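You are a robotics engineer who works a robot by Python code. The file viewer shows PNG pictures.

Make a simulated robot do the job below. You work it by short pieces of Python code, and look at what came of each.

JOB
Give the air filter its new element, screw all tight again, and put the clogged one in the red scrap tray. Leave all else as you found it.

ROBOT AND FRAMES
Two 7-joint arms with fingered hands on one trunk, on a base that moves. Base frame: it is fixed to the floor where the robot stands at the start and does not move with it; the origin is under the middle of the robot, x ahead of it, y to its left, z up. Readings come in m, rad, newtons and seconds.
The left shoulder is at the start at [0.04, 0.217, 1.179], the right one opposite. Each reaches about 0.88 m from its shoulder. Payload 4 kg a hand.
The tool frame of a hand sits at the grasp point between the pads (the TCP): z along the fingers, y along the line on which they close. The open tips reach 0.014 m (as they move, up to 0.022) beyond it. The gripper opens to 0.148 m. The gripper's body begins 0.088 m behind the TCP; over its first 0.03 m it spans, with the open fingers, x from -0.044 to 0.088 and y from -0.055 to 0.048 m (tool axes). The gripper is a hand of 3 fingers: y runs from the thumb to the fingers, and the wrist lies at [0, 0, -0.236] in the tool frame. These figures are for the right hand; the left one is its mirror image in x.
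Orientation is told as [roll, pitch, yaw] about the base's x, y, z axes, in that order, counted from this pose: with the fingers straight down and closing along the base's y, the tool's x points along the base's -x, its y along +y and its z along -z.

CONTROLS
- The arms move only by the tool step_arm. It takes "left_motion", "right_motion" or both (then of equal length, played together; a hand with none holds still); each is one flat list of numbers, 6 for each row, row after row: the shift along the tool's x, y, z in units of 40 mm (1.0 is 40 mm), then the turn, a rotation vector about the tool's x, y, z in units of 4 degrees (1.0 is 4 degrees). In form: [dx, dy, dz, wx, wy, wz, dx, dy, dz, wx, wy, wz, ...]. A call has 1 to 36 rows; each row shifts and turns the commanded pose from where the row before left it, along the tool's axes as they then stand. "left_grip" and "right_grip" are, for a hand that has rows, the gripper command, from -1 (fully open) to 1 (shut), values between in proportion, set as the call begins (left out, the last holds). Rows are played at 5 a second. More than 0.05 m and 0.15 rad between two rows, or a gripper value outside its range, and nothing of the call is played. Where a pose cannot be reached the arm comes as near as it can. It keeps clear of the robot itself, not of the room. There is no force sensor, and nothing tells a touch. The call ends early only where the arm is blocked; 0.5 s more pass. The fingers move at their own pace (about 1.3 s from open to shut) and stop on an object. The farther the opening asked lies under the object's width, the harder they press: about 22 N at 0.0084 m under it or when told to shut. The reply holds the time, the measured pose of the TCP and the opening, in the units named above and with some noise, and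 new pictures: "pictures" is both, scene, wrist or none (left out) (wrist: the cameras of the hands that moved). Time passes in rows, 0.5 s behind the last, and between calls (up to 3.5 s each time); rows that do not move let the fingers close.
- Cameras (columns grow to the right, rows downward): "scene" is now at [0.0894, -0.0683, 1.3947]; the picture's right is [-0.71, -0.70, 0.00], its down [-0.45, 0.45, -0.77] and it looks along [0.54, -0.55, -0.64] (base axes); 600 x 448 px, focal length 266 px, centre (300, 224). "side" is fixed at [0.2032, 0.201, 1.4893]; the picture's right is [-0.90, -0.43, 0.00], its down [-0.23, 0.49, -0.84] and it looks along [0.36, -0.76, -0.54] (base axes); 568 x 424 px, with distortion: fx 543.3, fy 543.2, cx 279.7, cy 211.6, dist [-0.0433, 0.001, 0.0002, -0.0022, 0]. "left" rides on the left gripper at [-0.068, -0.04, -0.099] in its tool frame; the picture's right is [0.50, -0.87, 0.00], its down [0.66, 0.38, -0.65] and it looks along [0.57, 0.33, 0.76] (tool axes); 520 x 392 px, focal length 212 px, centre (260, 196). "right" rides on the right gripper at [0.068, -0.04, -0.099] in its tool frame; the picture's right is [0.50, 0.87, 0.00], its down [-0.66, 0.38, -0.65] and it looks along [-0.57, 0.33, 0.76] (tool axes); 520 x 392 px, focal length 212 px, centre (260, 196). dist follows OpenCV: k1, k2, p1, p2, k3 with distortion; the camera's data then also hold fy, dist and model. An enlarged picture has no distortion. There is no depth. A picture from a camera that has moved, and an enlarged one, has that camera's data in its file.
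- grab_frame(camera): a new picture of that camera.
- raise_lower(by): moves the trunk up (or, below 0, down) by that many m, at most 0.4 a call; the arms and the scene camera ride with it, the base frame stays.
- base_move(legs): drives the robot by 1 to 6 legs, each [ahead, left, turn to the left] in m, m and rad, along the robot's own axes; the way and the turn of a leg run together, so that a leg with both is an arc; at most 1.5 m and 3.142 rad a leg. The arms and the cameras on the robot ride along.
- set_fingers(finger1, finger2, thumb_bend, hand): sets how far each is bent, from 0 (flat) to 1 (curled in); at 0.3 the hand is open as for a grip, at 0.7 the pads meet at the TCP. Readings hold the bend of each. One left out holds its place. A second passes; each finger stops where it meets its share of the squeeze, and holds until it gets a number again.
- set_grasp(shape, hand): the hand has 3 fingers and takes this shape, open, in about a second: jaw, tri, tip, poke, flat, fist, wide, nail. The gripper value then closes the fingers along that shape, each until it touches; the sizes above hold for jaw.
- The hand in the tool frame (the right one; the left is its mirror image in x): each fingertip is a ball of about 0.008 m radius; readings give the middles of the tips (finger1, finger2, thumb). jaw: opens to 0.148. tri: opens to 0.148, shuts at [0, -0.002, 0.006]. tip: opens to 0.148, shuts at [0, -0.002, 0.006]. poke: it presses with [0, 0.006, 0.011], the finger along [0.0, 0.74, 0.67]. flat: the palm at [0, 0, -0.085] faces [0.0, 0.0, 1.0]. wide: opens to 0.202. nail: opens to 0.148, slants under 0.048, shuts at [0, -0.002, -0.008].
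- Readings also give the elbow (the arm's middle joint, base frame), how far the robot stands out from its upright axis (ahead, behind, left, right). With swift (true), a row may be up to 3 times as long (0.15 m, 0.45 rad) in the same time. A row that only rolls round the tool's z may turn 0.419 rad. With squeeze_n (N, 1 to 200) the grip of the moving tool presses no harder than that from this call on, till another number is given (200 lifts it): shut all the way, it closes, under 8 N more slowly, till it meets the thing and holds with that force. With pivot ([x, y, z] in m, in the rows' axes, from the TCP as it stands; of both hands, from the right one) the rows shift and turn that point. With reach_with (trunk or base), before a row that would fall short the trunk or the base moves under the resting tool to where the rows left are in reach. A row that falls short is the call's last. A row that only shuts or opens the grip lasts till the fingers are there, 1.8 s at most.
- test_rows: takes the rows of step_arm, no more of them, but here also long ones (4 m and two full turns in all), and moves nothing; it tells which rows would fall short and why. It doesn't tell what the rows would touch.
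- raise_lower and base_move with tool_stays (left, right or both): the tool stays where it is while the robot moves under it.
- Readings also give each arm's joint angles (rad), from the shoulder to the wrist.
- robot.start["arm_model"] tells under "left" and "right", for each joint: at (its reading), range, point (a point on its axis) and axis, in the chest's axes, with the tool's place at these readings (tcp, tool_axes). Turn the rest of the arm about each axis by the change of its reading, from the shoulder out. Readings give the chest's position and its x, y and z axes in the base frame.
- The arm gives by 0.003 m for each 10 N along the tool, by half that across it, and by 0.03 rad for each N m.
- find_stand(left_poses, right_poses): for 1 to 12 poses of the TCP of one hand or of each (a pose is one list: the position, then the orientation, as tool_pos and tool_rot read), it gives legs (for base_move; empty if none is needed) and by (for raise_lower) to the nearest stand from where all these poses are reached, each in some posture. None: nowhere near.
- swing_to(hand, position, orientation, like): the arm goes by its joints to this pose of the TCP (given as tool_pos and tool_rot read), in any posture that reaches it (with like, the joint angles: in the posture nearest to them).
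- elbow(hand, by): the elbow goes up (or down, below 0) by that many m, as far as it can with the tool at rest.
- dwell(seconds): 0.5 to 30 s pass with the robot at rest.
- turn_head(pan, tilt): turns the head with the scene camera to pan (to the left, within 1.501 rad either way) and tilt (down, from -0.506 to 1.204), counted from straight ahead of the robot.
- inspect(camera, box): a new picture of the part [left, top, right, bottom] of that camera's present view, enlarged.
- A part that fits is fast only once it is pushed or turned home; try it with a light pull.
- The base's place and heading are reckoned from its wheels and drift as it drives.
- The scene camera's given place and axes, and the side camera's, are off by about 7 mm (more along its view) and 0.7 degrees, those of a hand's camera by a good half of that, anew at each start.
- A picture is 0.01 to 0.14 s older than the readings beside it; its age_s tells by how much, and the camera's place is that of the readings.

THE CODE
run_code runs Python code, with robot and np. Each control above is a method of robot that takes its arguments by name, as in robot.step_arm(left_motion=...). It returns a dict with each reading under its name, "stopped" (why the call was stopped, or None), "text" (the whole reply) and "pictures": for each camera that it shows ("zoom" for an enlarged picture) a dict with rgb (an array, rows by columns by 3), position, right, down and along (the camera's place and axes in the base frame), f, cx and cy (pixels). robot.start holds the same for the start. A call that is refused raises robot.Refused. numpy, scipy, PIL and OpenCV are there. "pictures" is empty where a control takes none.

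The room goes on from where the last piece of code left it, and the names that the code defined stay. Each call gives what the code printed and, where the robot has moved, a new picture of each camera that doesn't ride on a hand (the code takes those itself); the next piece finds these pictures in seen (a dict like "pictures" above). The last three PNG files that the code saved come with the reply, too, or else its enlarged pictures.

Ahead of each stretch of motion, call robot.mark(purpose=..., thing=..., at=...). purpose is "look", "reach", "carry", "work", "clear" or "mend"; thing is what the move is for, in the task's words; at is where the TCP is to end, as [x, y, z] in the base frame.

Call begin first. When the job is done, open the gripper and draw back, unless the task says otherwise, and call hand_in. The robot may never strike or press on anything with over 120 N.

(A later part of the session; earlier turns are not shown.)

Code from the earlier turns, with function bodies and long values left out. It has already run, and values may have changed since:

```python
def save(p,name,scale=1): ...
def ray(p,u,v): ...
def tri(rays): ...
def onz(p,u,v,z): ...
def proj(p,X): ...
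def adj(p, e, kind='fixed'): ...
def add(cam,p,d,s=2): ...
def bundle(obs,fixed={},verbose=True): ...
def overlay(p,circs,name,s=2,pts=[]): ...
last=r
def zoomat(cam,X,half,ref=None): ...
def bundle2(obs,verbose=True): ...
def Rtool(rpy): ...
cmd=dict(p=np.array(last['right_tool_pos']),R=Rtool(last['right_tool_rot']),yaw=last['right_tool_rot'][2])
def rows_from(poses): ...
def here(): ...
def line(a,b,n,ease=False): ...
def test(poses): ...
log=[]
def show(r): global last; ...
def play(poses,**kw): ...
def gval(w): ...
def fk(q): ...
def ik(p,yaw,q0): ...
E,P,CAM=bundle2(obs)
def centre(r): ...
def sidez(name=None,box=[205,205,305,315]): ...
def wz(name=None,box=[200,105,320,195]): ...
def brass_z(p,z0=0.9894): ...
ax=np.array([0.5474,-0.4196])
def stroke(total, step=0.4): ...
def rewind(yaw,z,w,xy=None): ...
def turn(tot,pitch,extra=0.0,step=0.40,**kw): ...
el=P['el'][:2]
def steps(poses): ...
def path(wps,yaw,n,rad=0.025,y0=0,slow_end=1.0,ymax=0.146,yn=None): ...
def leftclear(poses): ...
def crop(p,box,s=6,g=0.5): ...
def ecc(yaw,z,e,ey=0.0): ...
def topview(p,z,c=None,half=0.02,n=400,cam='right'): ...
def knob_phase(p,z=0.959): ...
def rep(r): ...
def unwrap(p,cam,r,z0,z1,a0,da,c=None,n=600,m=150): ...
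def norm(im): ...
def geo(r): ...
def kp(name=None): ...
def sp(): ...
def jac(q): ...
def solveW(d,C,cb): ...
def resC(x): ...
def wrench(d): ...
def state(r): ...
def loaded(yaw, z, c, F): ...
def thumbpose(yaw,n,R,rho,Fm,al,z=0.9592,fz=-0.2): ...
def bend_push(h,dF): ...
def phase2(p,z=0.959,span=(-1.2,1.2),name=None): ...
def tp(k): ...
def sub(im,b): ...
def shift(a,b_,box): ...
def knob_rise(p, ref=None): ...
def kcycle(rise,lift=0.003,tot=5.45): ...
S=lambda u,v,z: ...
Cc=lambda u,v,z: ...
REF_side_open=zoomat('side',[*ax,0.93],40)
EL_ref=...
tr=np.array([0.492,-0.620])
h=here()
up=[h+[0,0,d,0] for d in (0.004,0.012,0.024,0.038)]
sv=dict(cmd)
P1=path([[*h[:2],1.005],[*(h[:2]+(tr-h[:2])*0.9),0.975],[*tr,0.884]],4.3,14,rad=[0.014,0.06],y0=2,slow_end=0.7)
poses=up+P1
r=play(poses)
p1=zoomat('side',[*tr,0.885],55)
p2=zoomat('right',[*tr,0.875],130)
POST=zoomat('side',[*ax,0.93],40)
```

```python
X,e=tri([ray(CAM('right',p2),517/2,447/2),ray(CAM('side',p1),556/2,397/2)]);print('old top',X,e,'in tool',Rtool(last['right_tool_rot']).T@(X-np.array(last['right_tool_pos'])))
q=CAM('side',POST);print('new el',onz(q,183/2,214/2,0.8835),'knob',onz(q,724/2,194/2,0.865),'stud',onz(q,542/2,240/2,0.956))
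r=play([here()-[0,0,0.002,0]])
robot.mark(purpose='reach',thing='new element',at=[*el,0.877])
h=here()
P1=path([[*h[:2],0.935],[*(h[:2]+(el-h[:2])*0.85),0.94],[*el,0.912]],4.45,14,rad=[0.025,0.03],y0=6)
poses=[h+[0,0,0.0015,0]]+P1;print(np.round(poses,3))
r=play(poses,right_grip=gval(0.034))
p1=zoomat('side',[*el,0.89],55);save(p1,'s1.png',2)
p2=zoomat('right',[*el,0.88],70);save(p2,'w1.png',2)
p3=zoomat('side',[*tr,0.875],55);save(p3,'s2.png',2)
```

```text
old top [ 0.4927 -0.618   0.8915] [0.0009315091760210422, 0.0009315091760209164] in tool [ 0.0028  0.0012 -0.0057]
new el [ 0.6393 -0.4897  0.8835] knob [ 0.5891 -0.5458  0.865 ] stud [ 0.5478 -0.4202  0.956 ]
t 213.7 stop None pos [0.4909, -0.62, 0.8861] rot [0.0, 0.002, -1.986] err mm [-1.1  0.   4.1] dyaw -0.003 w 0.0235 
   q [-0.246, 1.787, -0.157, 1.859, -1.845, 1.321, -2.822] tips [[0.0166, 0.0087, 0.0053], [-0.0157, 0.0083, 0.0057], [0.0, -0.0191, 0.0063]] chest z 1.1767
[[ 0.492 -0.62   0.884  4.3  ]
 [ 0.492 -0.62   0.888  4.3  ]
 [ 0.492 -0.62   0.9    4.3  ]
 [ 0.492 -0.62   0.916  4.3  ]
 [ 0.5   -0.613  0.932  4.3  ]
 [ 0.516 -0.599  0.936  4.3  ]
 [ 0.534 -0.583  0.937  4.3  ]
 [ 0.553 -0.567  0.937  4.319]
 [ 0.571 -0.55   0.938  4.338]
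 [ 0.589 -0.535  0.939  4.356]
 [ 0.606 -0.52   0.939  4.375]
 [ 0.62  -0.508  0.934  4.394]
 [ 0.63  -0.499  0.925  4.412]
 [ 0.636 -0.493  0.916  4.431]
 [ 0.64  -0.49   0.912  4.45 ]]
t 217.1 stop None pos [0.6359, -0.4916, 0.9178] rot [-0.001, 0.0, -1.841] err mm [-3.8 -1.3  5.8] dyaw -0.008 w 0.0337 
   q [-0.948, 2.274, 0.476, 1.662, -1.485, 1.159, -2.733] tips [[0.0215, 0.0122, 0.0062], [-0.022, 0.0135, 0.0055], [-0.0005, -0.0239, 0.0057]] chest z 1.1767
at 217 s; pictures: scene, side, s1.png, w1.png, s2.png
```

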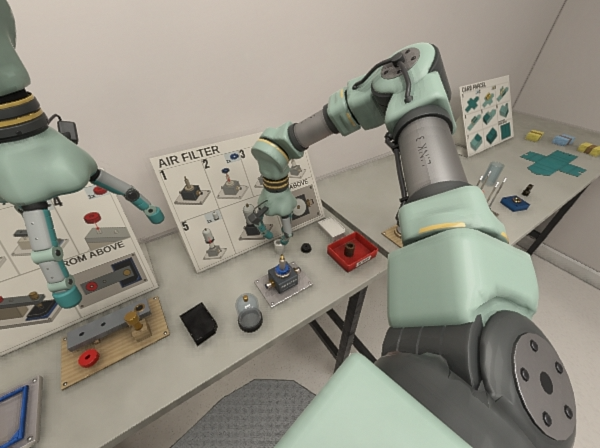

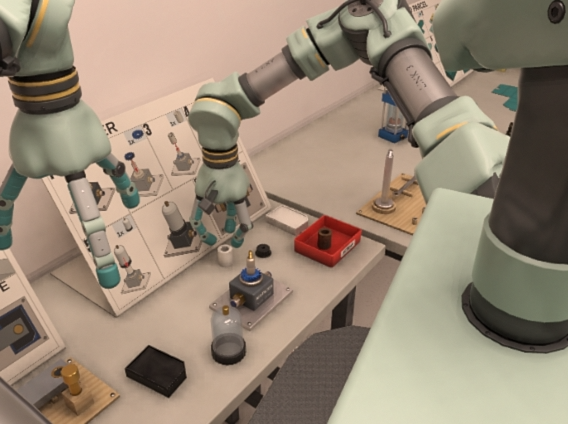

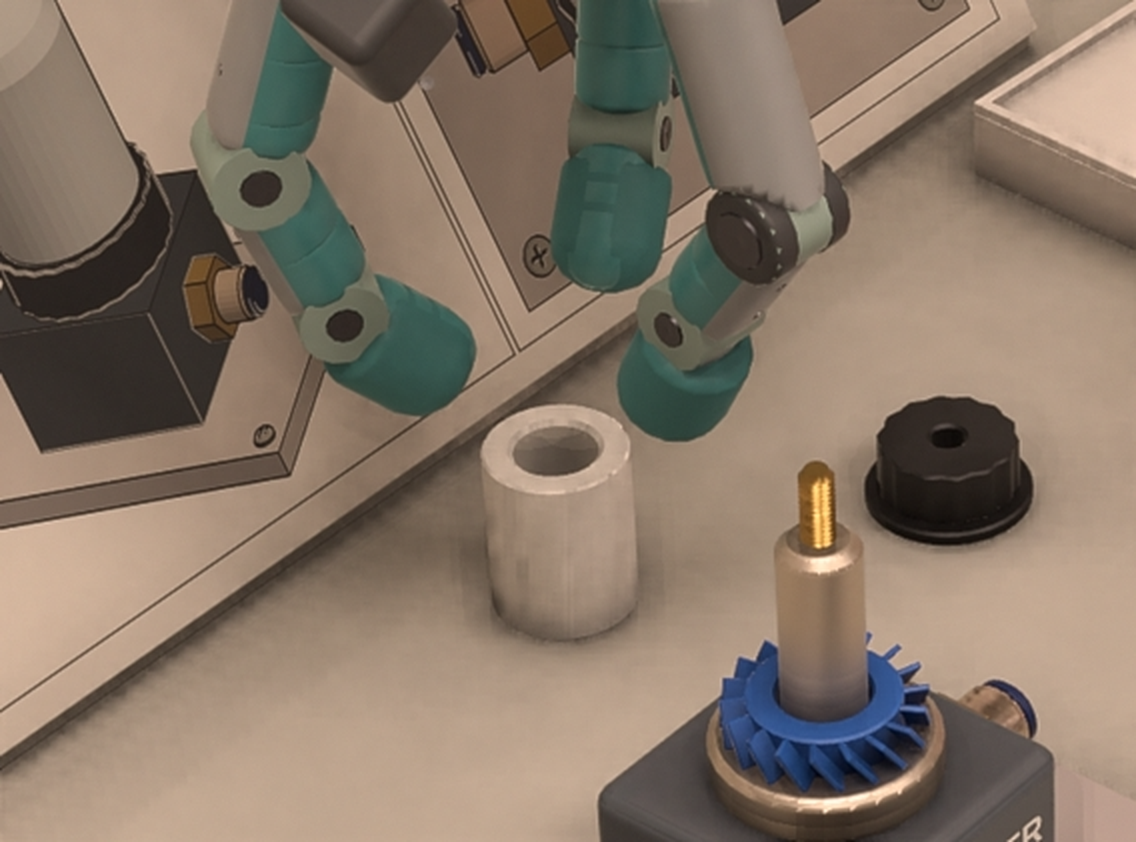

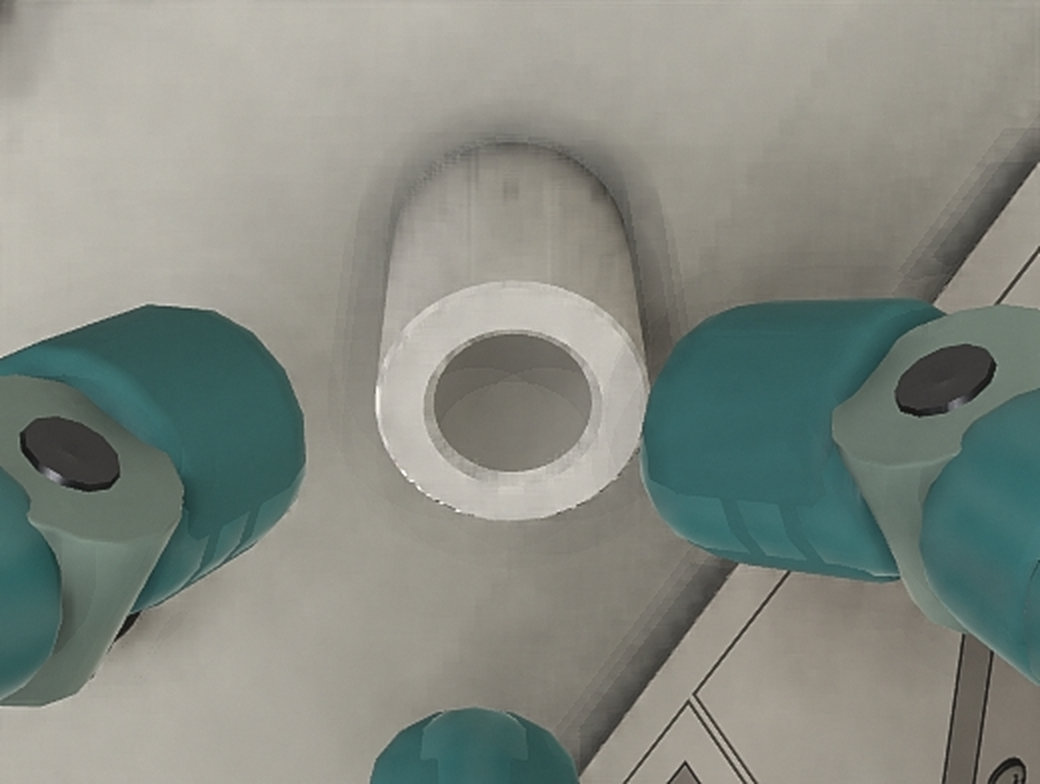

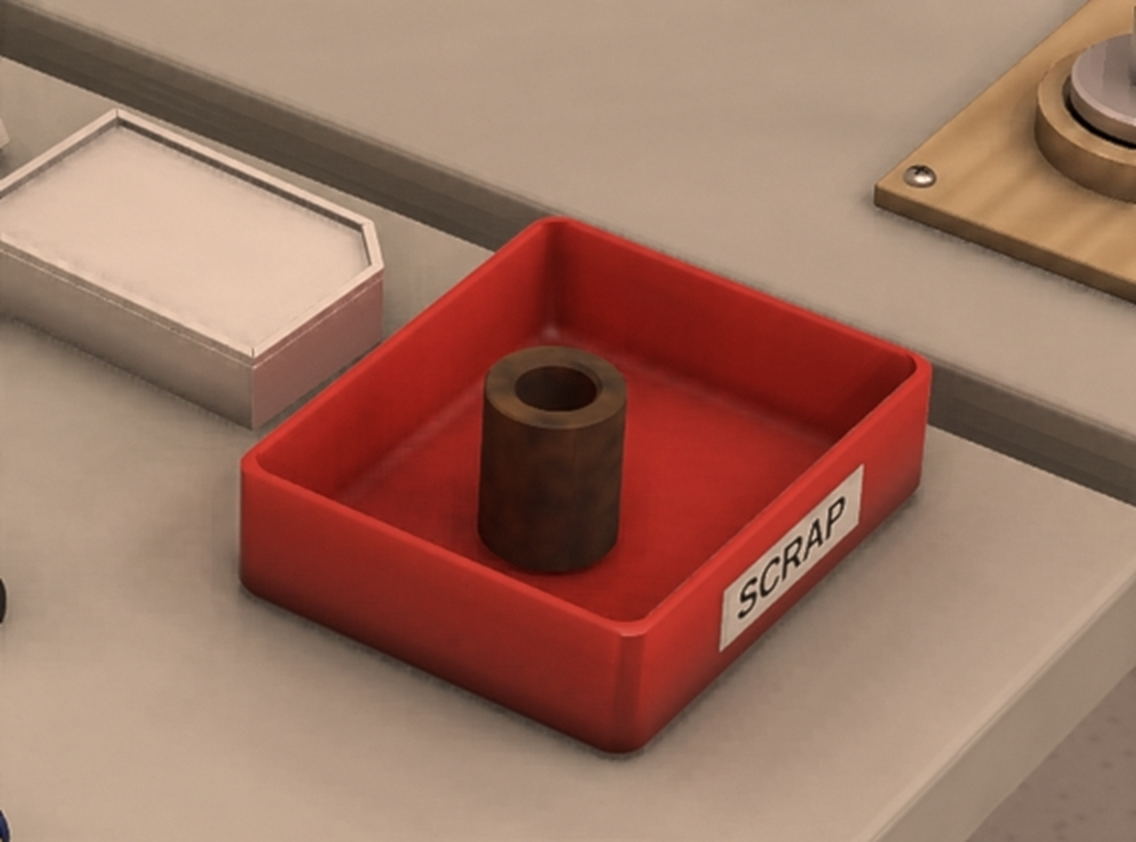

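```python
def tcp_of(p):
    Rc=np.array([p['right'],p['down'],p['along']]).T
    Rt=np.array([[0.5,0.866,0],[-0.66,0.38,-0.65],[-0.57,0.33,0.76]]).T
    U,_,Vt=np.linalg.svd(Rt);Rt=U@Vt
    R=Rc@Rt.T;return np.array(p['position'])-R@[0.068,-0.04,-0.099],R
for k in range(3):
    g=robot.grab_frame(camera='right');p=g['pictures']['right'];print(np.round(tcp_of(p)[0],4),g.get('right_tool_pos'),g.get('t'))
print(g['text'])
for h,r in log[-16:]:
    x,R=fk(np.array(r['right_joint angles']));print(r['t'],'fk-cmd',np.round((x-h[:3])*1000,1),'meas-cmd',np.round((np.array(r['right_tool_pos'])-h[:3])*1000,1),r['chest position'],r['robot x, y, heading'],np.round(r['chest axes'][2],4))
print('el by wrist',onz(CAM('right',p2),511/2,400/2,0.8835),'tri',tri([ray(CAM('right',p2),511/2,398/2),ray(CAM('side',p1),556/2,449/2)]))
```

```text
[ 0.6371 -0.4907  0.9174] None None
[ 0.6371 -0.4907  0.9174] None None
[ 0.6371 -0.4907  0.9174] None None
taken
174.9 fk-cmd [ -157.1    85.8 -1170.5] meas-cmd [-0.8 -0.9  2.9] [0.1537, -0.0855, 1.1775] [0.15, -0.0822, -0.002] [ 0.004  -0.0019  1.    ]
178.5 fk-cmd [ -157.     84.4 -1169.1] meas-cmd [-1.6 -1.3  2.7] [0.1533, -0.0839, 1.1762] [0.15, -0.0822, -0.002] [ 0.004  -0.0012  1.    ]
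183.0 fk-cmd [ -157.3    85.3 -1172.3] meas-cmd [-0.9 -1.1  0.8] [0.1526, -0.0848, 1.1786] [0.15, -0.0822, -0.002] [ 0.0042 -0.0018  1.    ]
184.6 fk-cmd [ -156.1    84.9 -1170.3] meas-cmd [-0.4 -0.7  2.4] [0.1523, -0.085, 1.1786] [0.15, -0.0822, -0.002] [ 0.0039 -0.0019  1.    ]
188.2 fk-cmd [ -157.1    85.4 -1172. ] meas-cmd [-1.1 -1.6  0.3] [0.1529, -0.085, 1.179] [0.15, -0.0822, -0.002] [ 0.0045 -0.0019  1.    ]
192.6 fk-cmd [ -156.6    85.8 -1171.4] meas-cmd [-0.5 -1.   3.8] [0.1536, -0.0845, 1.1798] [0.15, -0.0822, -0.002] [ 0.0042 -0.002   1.    ]
194.0 fk-cmd [ -157.7    85.7 -1170.7] meas-cmd [-1.2 -1.1  4. ] [0.1534, -0.0843, 1.1798] [0.15, -0.0822, -0.002] [ 0.0041 -0.0018  1.    ]
197.5 fk-cmd [ -157.     84.7 -1170.4] meas-cmd [-0.1 -1.3  3.2] [0.1537, -0.0842, 1.1795] [0.1499, -0.0822, -0.002] [ 0.0044 -0.0017  1.    ]
200.8 fk-cmd [ -157.2    83.8 -1168.9] meas-cmd [-2.1 -2.8  3.3] [0.1537, -0.085, 1.179] [0.15, -0.0822, -0.002] [ 0.0042 -0.0022  1.    ]
202.1 fk-cmd [ -156.4    83.8 -1168.2] meas-cmd [-0.2 -2.7  3.7] [0.1538, -0.085, 1.179] [0.15, -0.0822, -0.002] [ 0.0044 -0.0022  1.    ]
202.5 fk-cmd [ -156.7    83.7 -1167.1] meas-cmd [-0.9 -1.7  4.9] [0.1533, -0.0849, 1.1791] [0.15, -0.0822, -0.002] [ 0.0039 -0.0021  1.    ]
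207.1 fk-cmd [ -157.4    85.3 -1169. ] meas-cmd [-0.7 -1.6  4.9] [0.1538, -0.0846, 1.1793] [0.15, -0.0822, -0.002] [ 0.0043 -0.0018  1.    ]
207.8 fk-cmd [ -157.     84.2 -1168.7] meas-cmd [-0.8 -1.9  3.9] [0.1537, -0.0846, 1.1793] [0.15, -0.0822, -0.002] [ 0.0042 -0.0018  1.    ]
212.3 fk-cmd [ -156.6    86.  -1168.6] meas-cmd [-1.5 -0.1  1.8] [0.1529, -0.0852, 1.1767] [0.15, -0.0822, -0.002] [ 0.0036 -0.0025  1.    ]
213.7 fk-cmd [ -156.8    87.2 -1167.3] meas-cmd [-1.1  0.   4.1] [0.153, -0.0852, 1.1767] [0.15, -0.0822, -0.002] [ 0.0037 -0.0025  1.    ]
217.1 fk-cmd [ -160.1    85.  -1164.9] meas-cmd [-3.8 -1.3  5.8] [0.1541, -0.0841, 1.1767] [0.15, -0.0822, -0.002] [ 0.0046 -0.0018  1.    ]
el by wrist [ 0.6405 -0.4886  0.8835] tri (array([ 0.6399, -0.489 ,  0.8837]), [0.0008572609624488625, 0.0008572609624486607])
at 217 s; pictures: none, as the robot has not moved
```

```python
h=here();e=h+[0.0034,0.0017,-0.039,0]
poses=[h+[0.002,0.001,-0.005,0],h+[0.0034,0.0017,-0.016,0],h+[0.0034,0.0017,-0.028,0],h+[0.0034,0.0017,-0.036,0],e]
r=play(poses,right_grip=gval(0.046))
p1=zoomat('side',[*el,0.875],45);save(p1,'s1.png',2)
p2=robot.inspect(camera='right',box=[190,110,330,215])['pictures']['zoom'];save(p2,'w1.png',2)
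print(np.round(tcp_of(robot.grab_frame(camera='right')['pictures']['right'])[0],4))
```

```text
t 218.4 stop None pos [0.6417, -0.4895, 0.8776] rot [-0.001, 0.002, -1.841] err mm [-1.4 -0.9  4.6] dyaw -0.008 w 0.0458 
   q [-1.079, 2.281, 0.524, 1.621, -1.511, 1.086, -2.691] tips [[0.0271, 0.0153, 0.0068], [-0.0267, 0.0153, 0.0063], [0.0, -0.0312, 0.006]] chest z 1.1795
[ 0.644  -0.4887  0.8784]
at 218 s; pictures: scene, side, s1.png, w1.png
```

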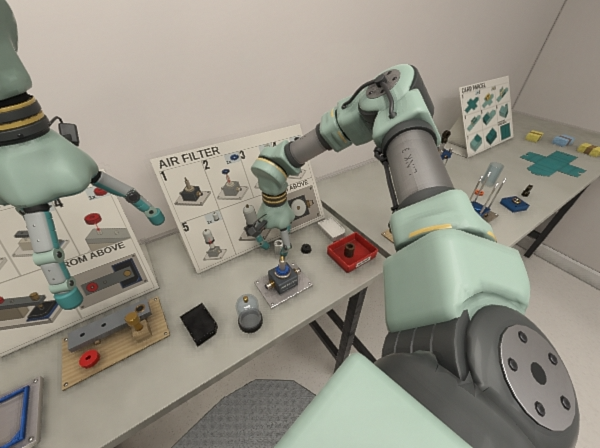

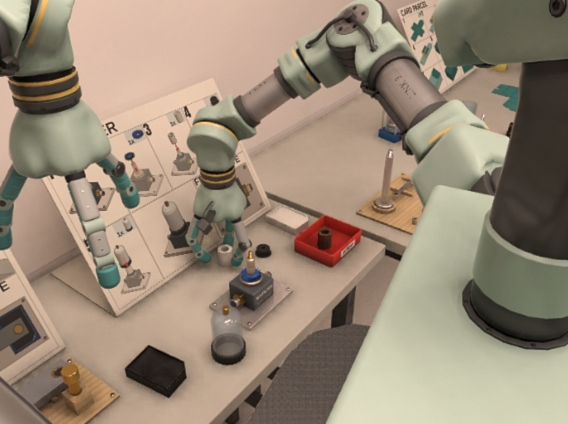

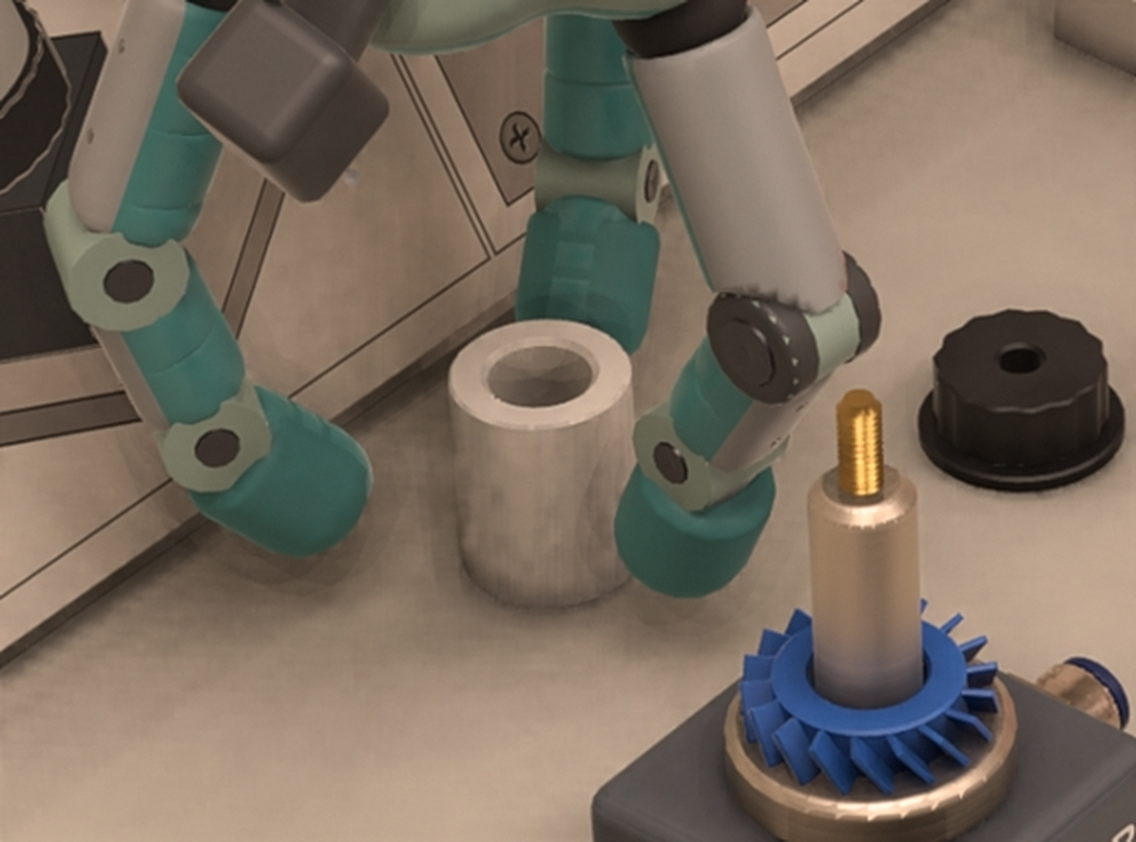

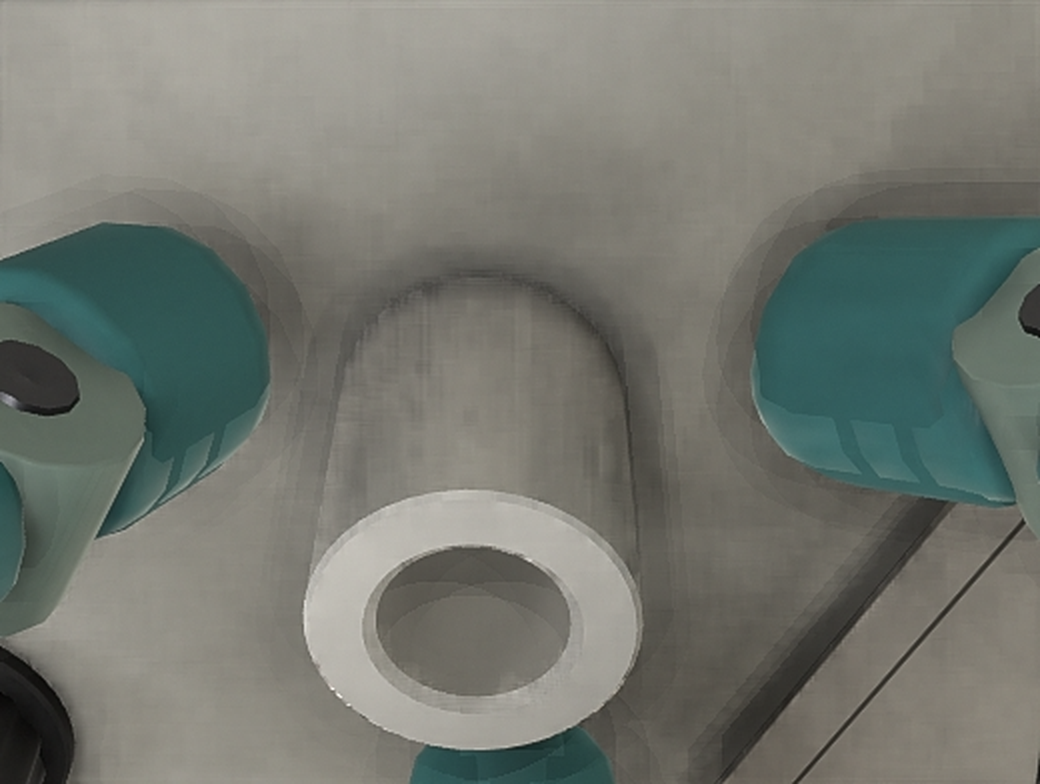

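```python
h=here();e=h+[-0.0026,-0.0006,0,0]
r=play([e,e,e],right_grip=1,squeeze_n=9)
```

```text
t 220.0 stop None pos [0.6397, -0.4893, 0.8769] rot [-0.001, 0.002, -1.841] err mm [-0.8 -0.1  3.9] dyaw -0.008 w 0.0218 
   q [-1.077, 2.276, 0.52, 1.627, -1.515, 1.082, -2.688] tips [[0.0168, 0.0096, 0.0057], [-0.0166, 0.0103, 0.0056], [0.0006, -0.016, 0.0065]] chest z 1.1795
at 220 s; pictures: scene, side
```

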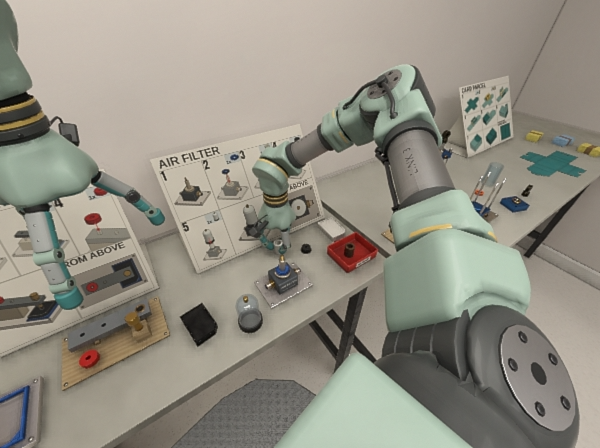

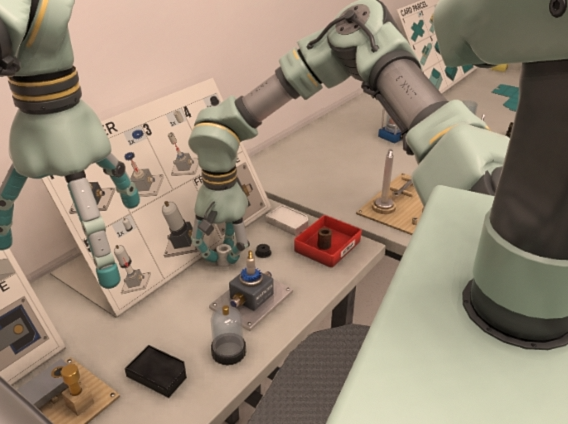

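```python
p1=zoomat('side',[*el,0.875],40);save(p1,'s1.png',2)
p2=robot.inspect(camera='right',box=[190,110,330,215])['pictures']['zoom'];save(p2,'w1.png',2)
print(np.round(tcp_of(robot.grab_frame(camera='right')['pictures']['right'])[0],4))
```

```text
[ 0.6426 -0.49    0.8762]
at 220 s; pictures: s1.png, w1.png
```

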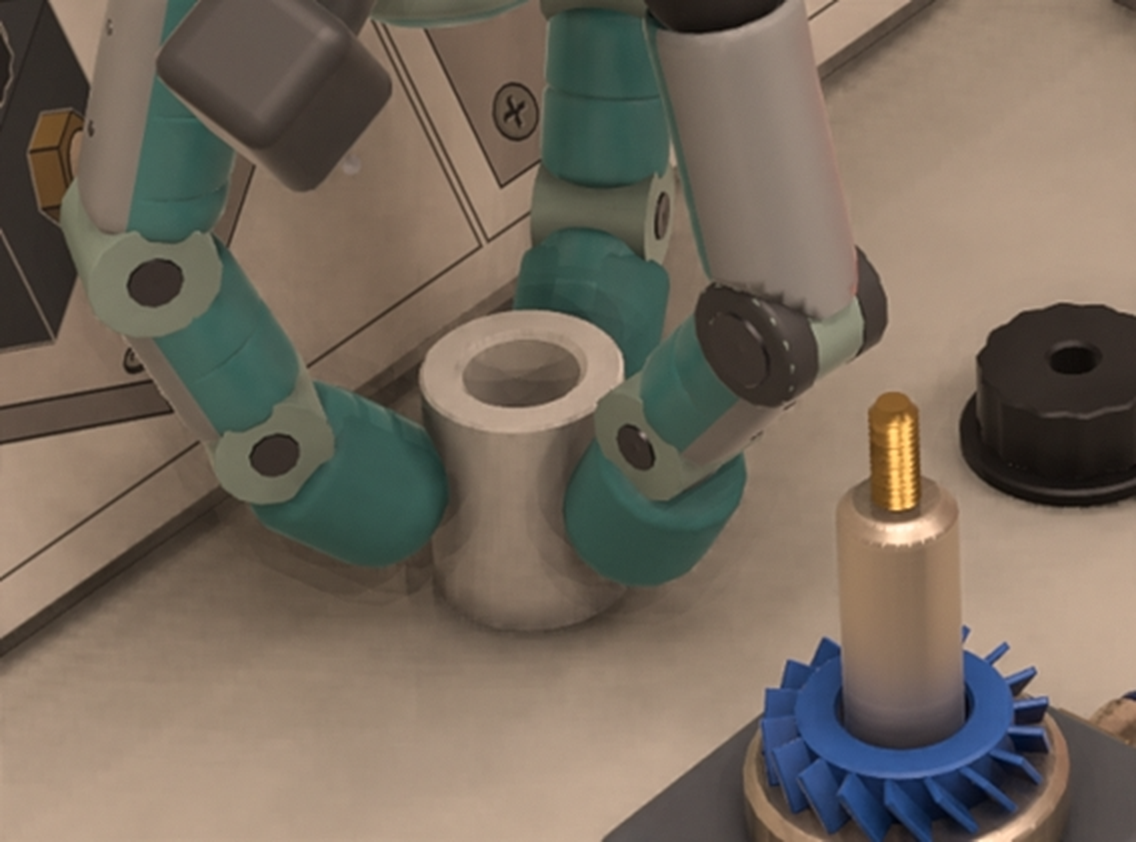

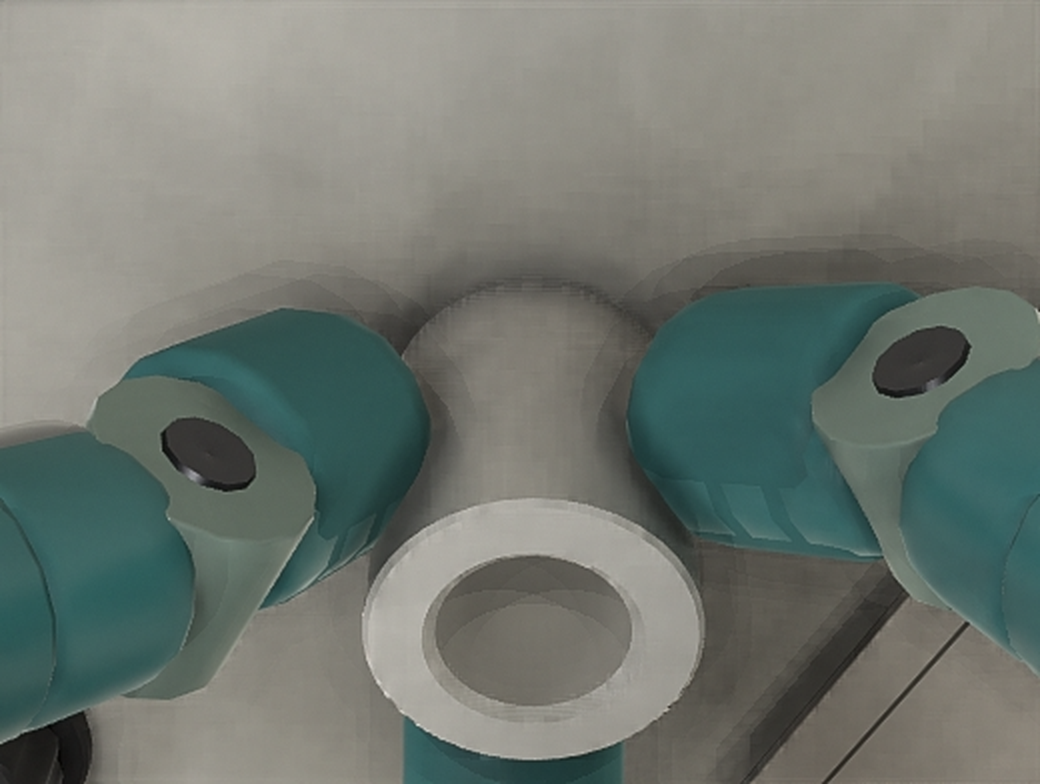

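```python
robot.mark(purpose='carry',thing='new element',at=[*ax,0.938])
h=here();tg=ax+[-0.0008,0.0018]
poses=path([[*h[:2],0.965],[*(h[:2]+(tg-h[:2])*0.55),1.002],[*tg,0.998],[*tg,0.984]],4.45,15,rad=[0.04,0.03,0.012])
print(np.round(poses,3))
r=play(poses)
```

```text
[[ 0.64  -0.489  0.878  4.45 ]
 [ 0.64  -0.489  0.888  4.45 ]
 [ 0.64  -0.489  0.9    4.45 ]
 [ 0.64  -0.489  0.916  4.45 ]
 [ 0.64  -0.489  0.934  4.45 ]
 [ 0.637 -0.486  0.953  4.45 ]
 [ 0.628 -0.48   0.97   4.45 ]
 [ 0.615 -0.47   0.983  4.45 ]
 [ 0.601 -0.459  0.993  4.45 ]
 [ 0.586 -0.448  0.998  4.45 ]
 [ 0.572 -0.437  1.     4.45 ]
 [ 0.56  -0.428  0.999  4.45 ]
 [ 0.55  -0.42   0.997  4.45 ]
 [ 0.547 -0.418  0.989  4.45 ]
 [ 0.547 -0.418  0.984  4.45 ]]
t 223.6 stop None pos [0.5455, -0.4189, 0.987] rot [0.001, 0.0, -1.841] err mm [-1.1 -1.1  3. ] dyaw -0.008 w 0.0218 
   q [-0.644, 2.234, 0.452, 2.122, -1.593, 1.253, -2.395] tips [[0.0168, 0.0096, 0.0057], [-0.0166, 0.0103, 0.0056], [0.0006, -0.016, 0.0065]] chest z 1.1794
at 224 s; pictures: scene, side
```

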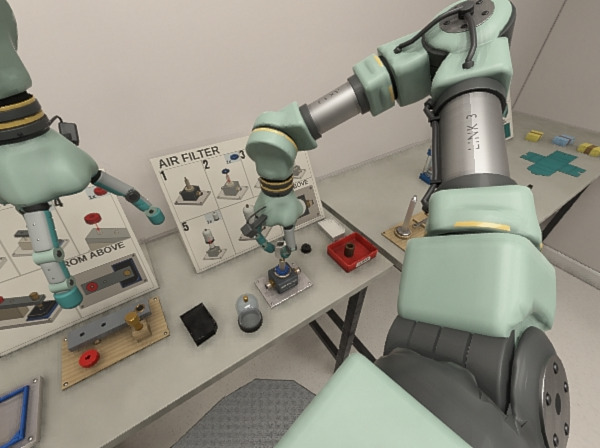

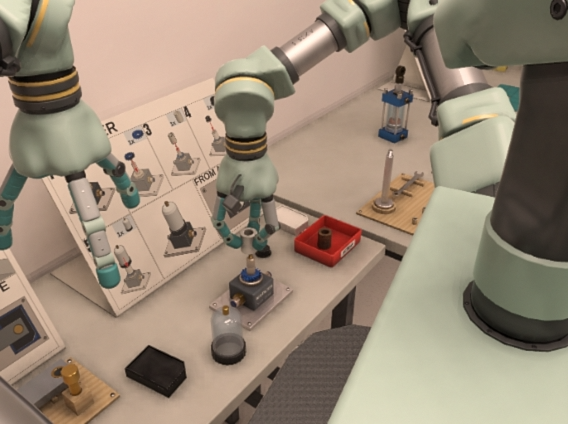

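```python
p1=zoomat('side',[*ax,0.96],40);save(p1,'s1.png',2)
p2=robot.inspect(camera='right',box=[190,85,330,190])['pictures']['zoom'];save(p2,'w1.png',2)
p3=zoomat('scene',[*ax,0.96],35);save(p3,'c1.png',2)
print(np.round(tcp_of(robot.grab_frame(camera='right')['pictures']['right'])[0],4))
```

```text
[ 0.5473 -0.4187  0.9873]
at 224 s; pictures: s1.png, w1.png, c1.png
```

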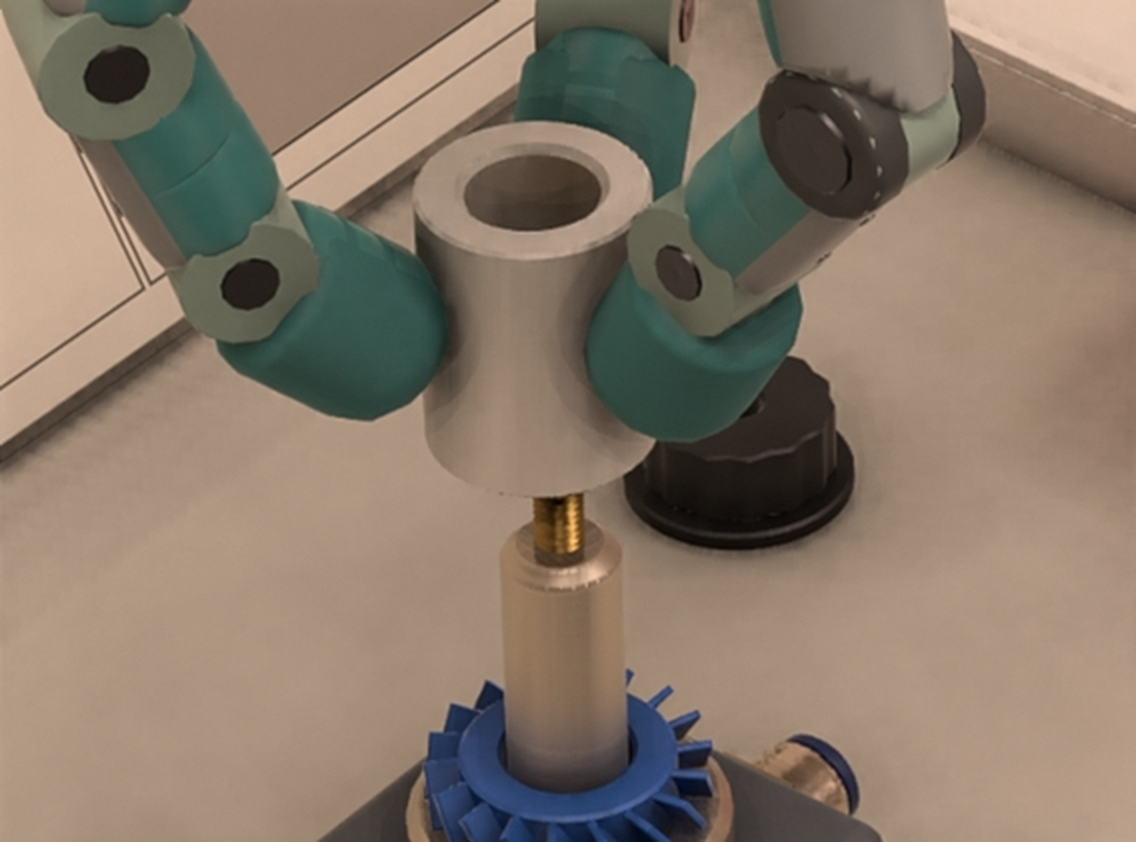

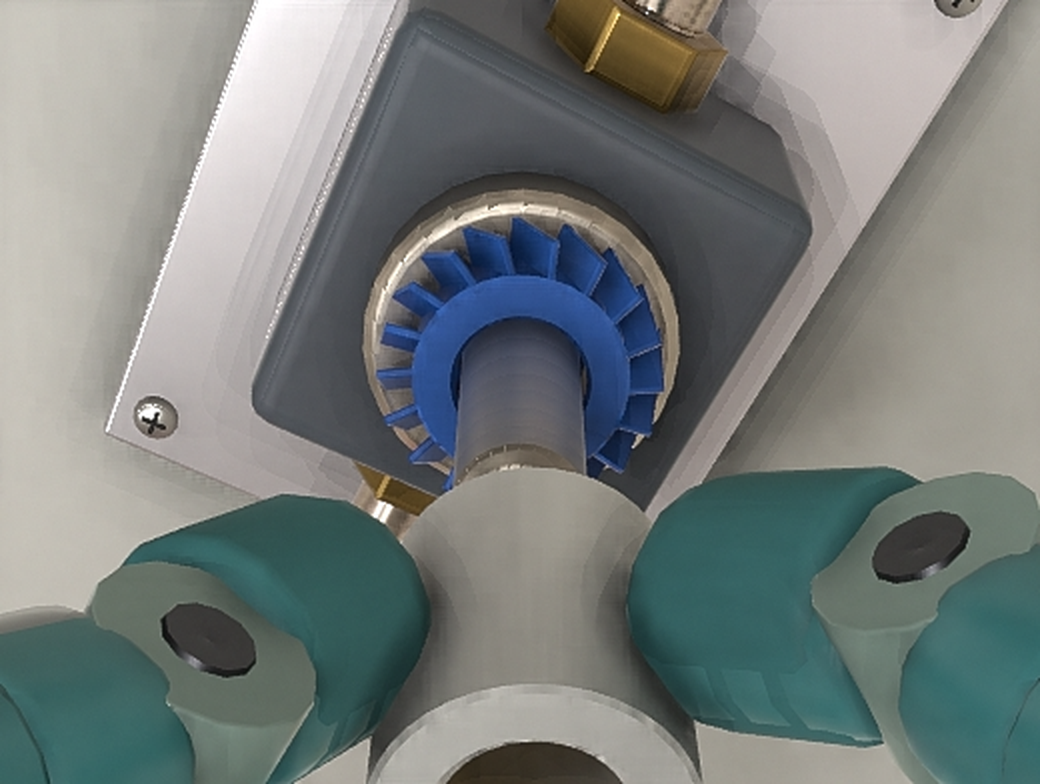

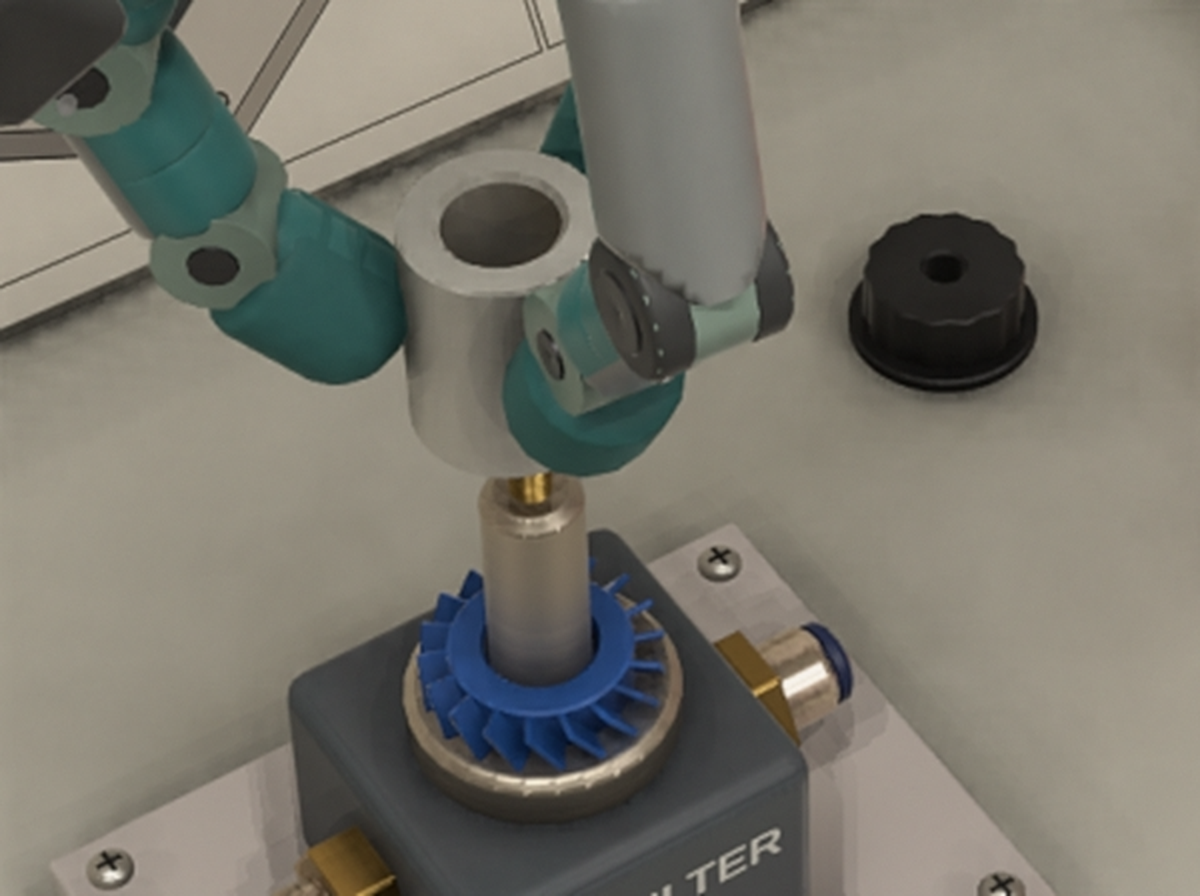

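```python
h=here();d=np.array([-0.0008,-0.0015,0,0])
r=play([h+d*0.7+[0,0,-0.004,0],h+d+[0,0,-0.010,0],h+d+[0,0,-0.014,0]])
p1=zoomat('side',[*ax,0.95],40);save(p1,'s1.png',2)
p2=robot.inspect(camera='right',box=[190,100,330,205])['pictures']['zoom'];save(p2,'w1.png',2)
p3=zoomat('scene',[*ax,0.95],35);save(p3,'c1.png',2)
```

```text
t 224.6 stop None pos [0.5442, -0.4208, 0.974] rot [-0.001, 0.0, -1.841] err mm [-1.6 -1.5  4. ] dyaw -0.008 w 0.0219 
   q [-0.674, 2.229, 0.443, 2.128, -1.616, 1.222, -2.368] tips [[0.0168, 0.0096, 0.0057], [-0.0168, 0.0095, 0.0063], [-0.0003, -0.017, 0.0059]] chest z 1.1794
at 225 s; pictures: scene, side, s1.png, w1.png, c1.png
```

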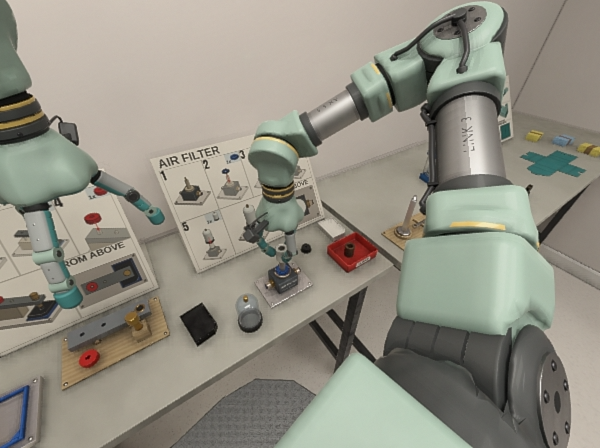

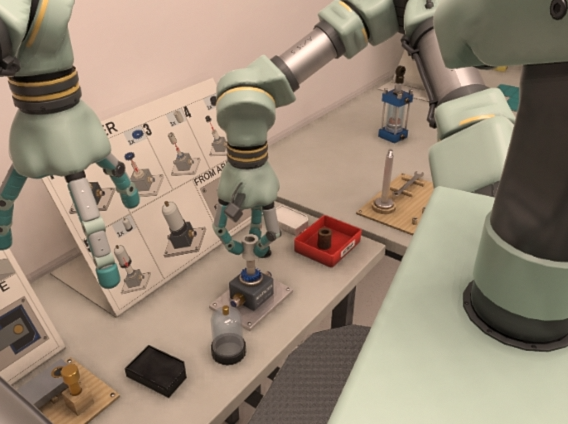

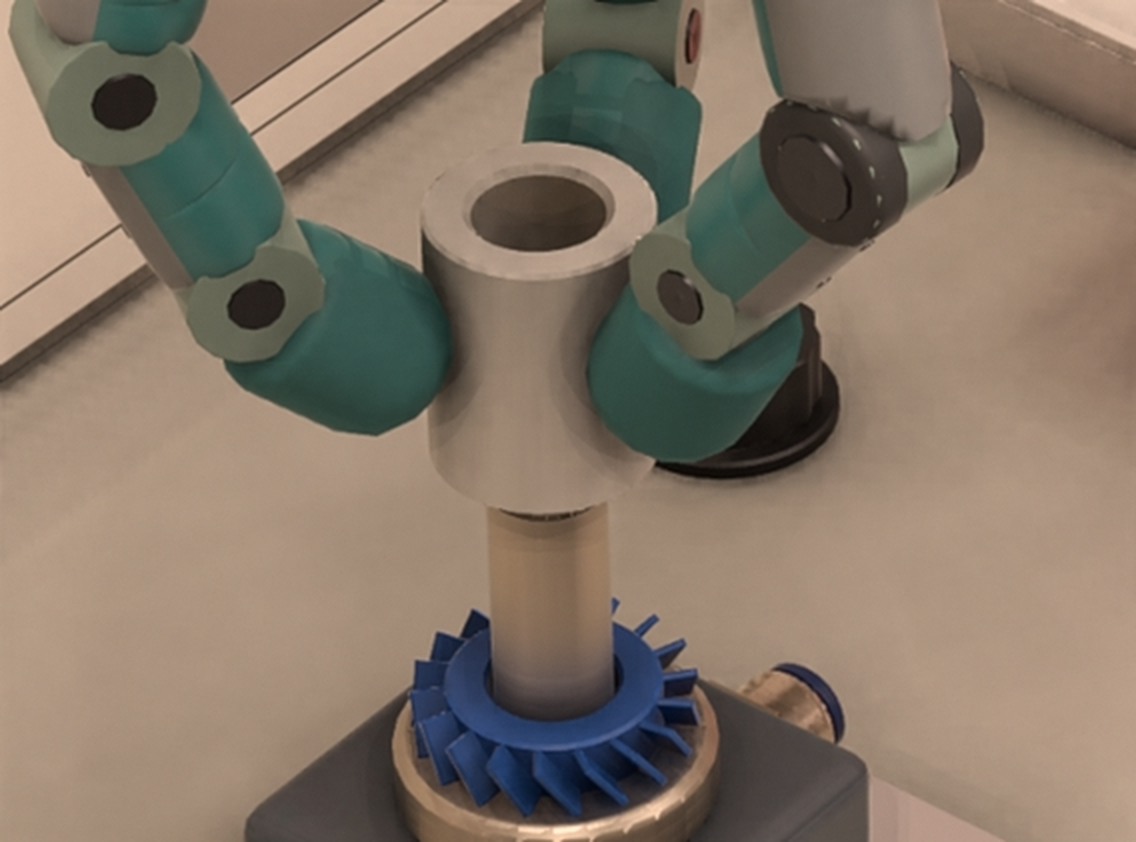

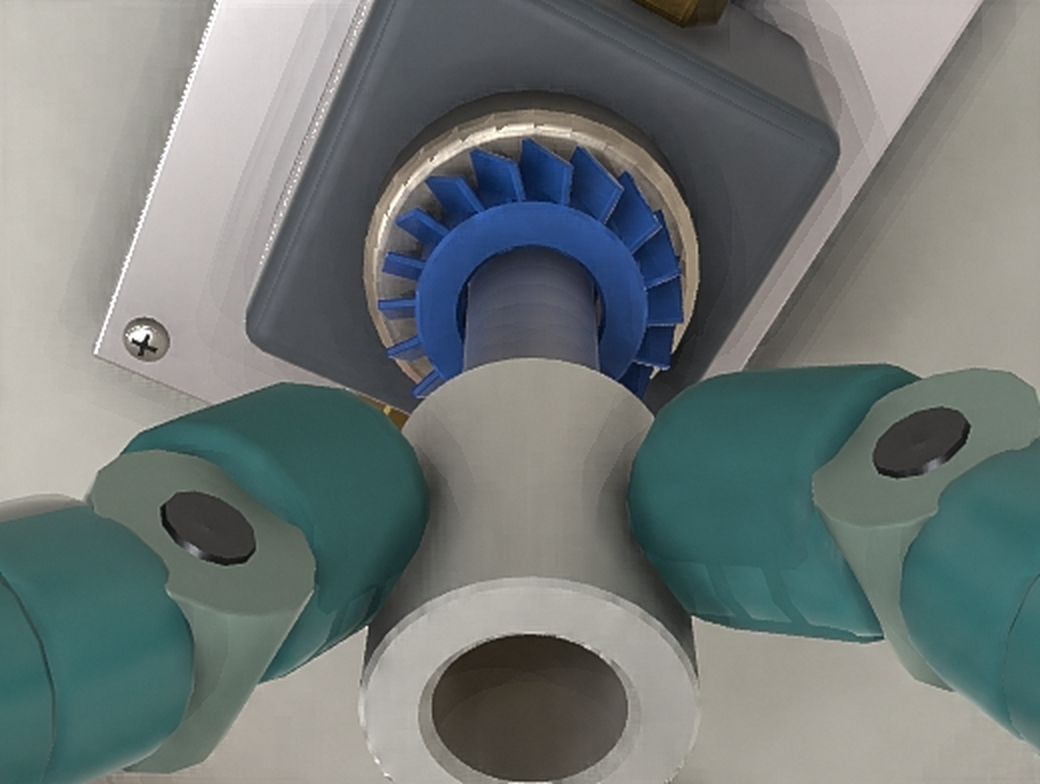

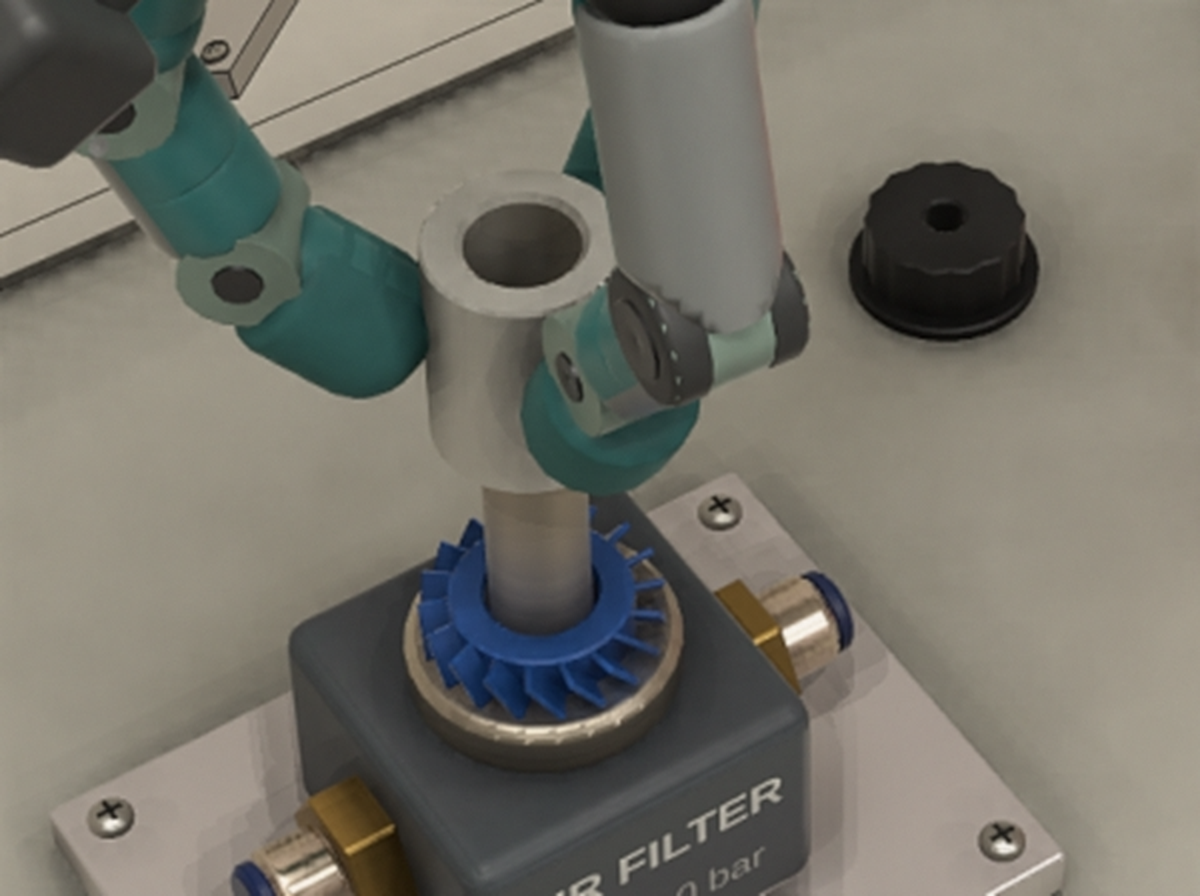

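```python
h=here()
r=play([h+[0.0002,0,-d,0] for d in (0.004,0.009,0.016,0.024,0.031,0.036,0.0385)])
p1=zoomat('side',[*ax,0.93],40);save(p1,'s1.png',2)
p2=robot.inspect(camera='right',box=[190,110,330,215])['pictures']['zoom'];save(p2,'w1.png',2)
save(REF_side_open,'s2.png',2)
```

```text
t 226.2 stop None pos [0.5436, -0.42, 0.9377] rot [0.0, 0.0, -1.841] err mm [-2.4 -0.7  6.2] dyaw -0.008 w 0.0222 
   q [-0.777, 2.22, 0.449, 2.135, -1.696, 1.148, -2.29] tips [[0.0168, 0.0096, 0.0057], [-0.017, 0.0097, 0.0051], [0.0003, -0.0161, 0.0053]] chest z 1.1788
at 226 s; pictures: scene, side, s1.png, w1.png, s2.png
```

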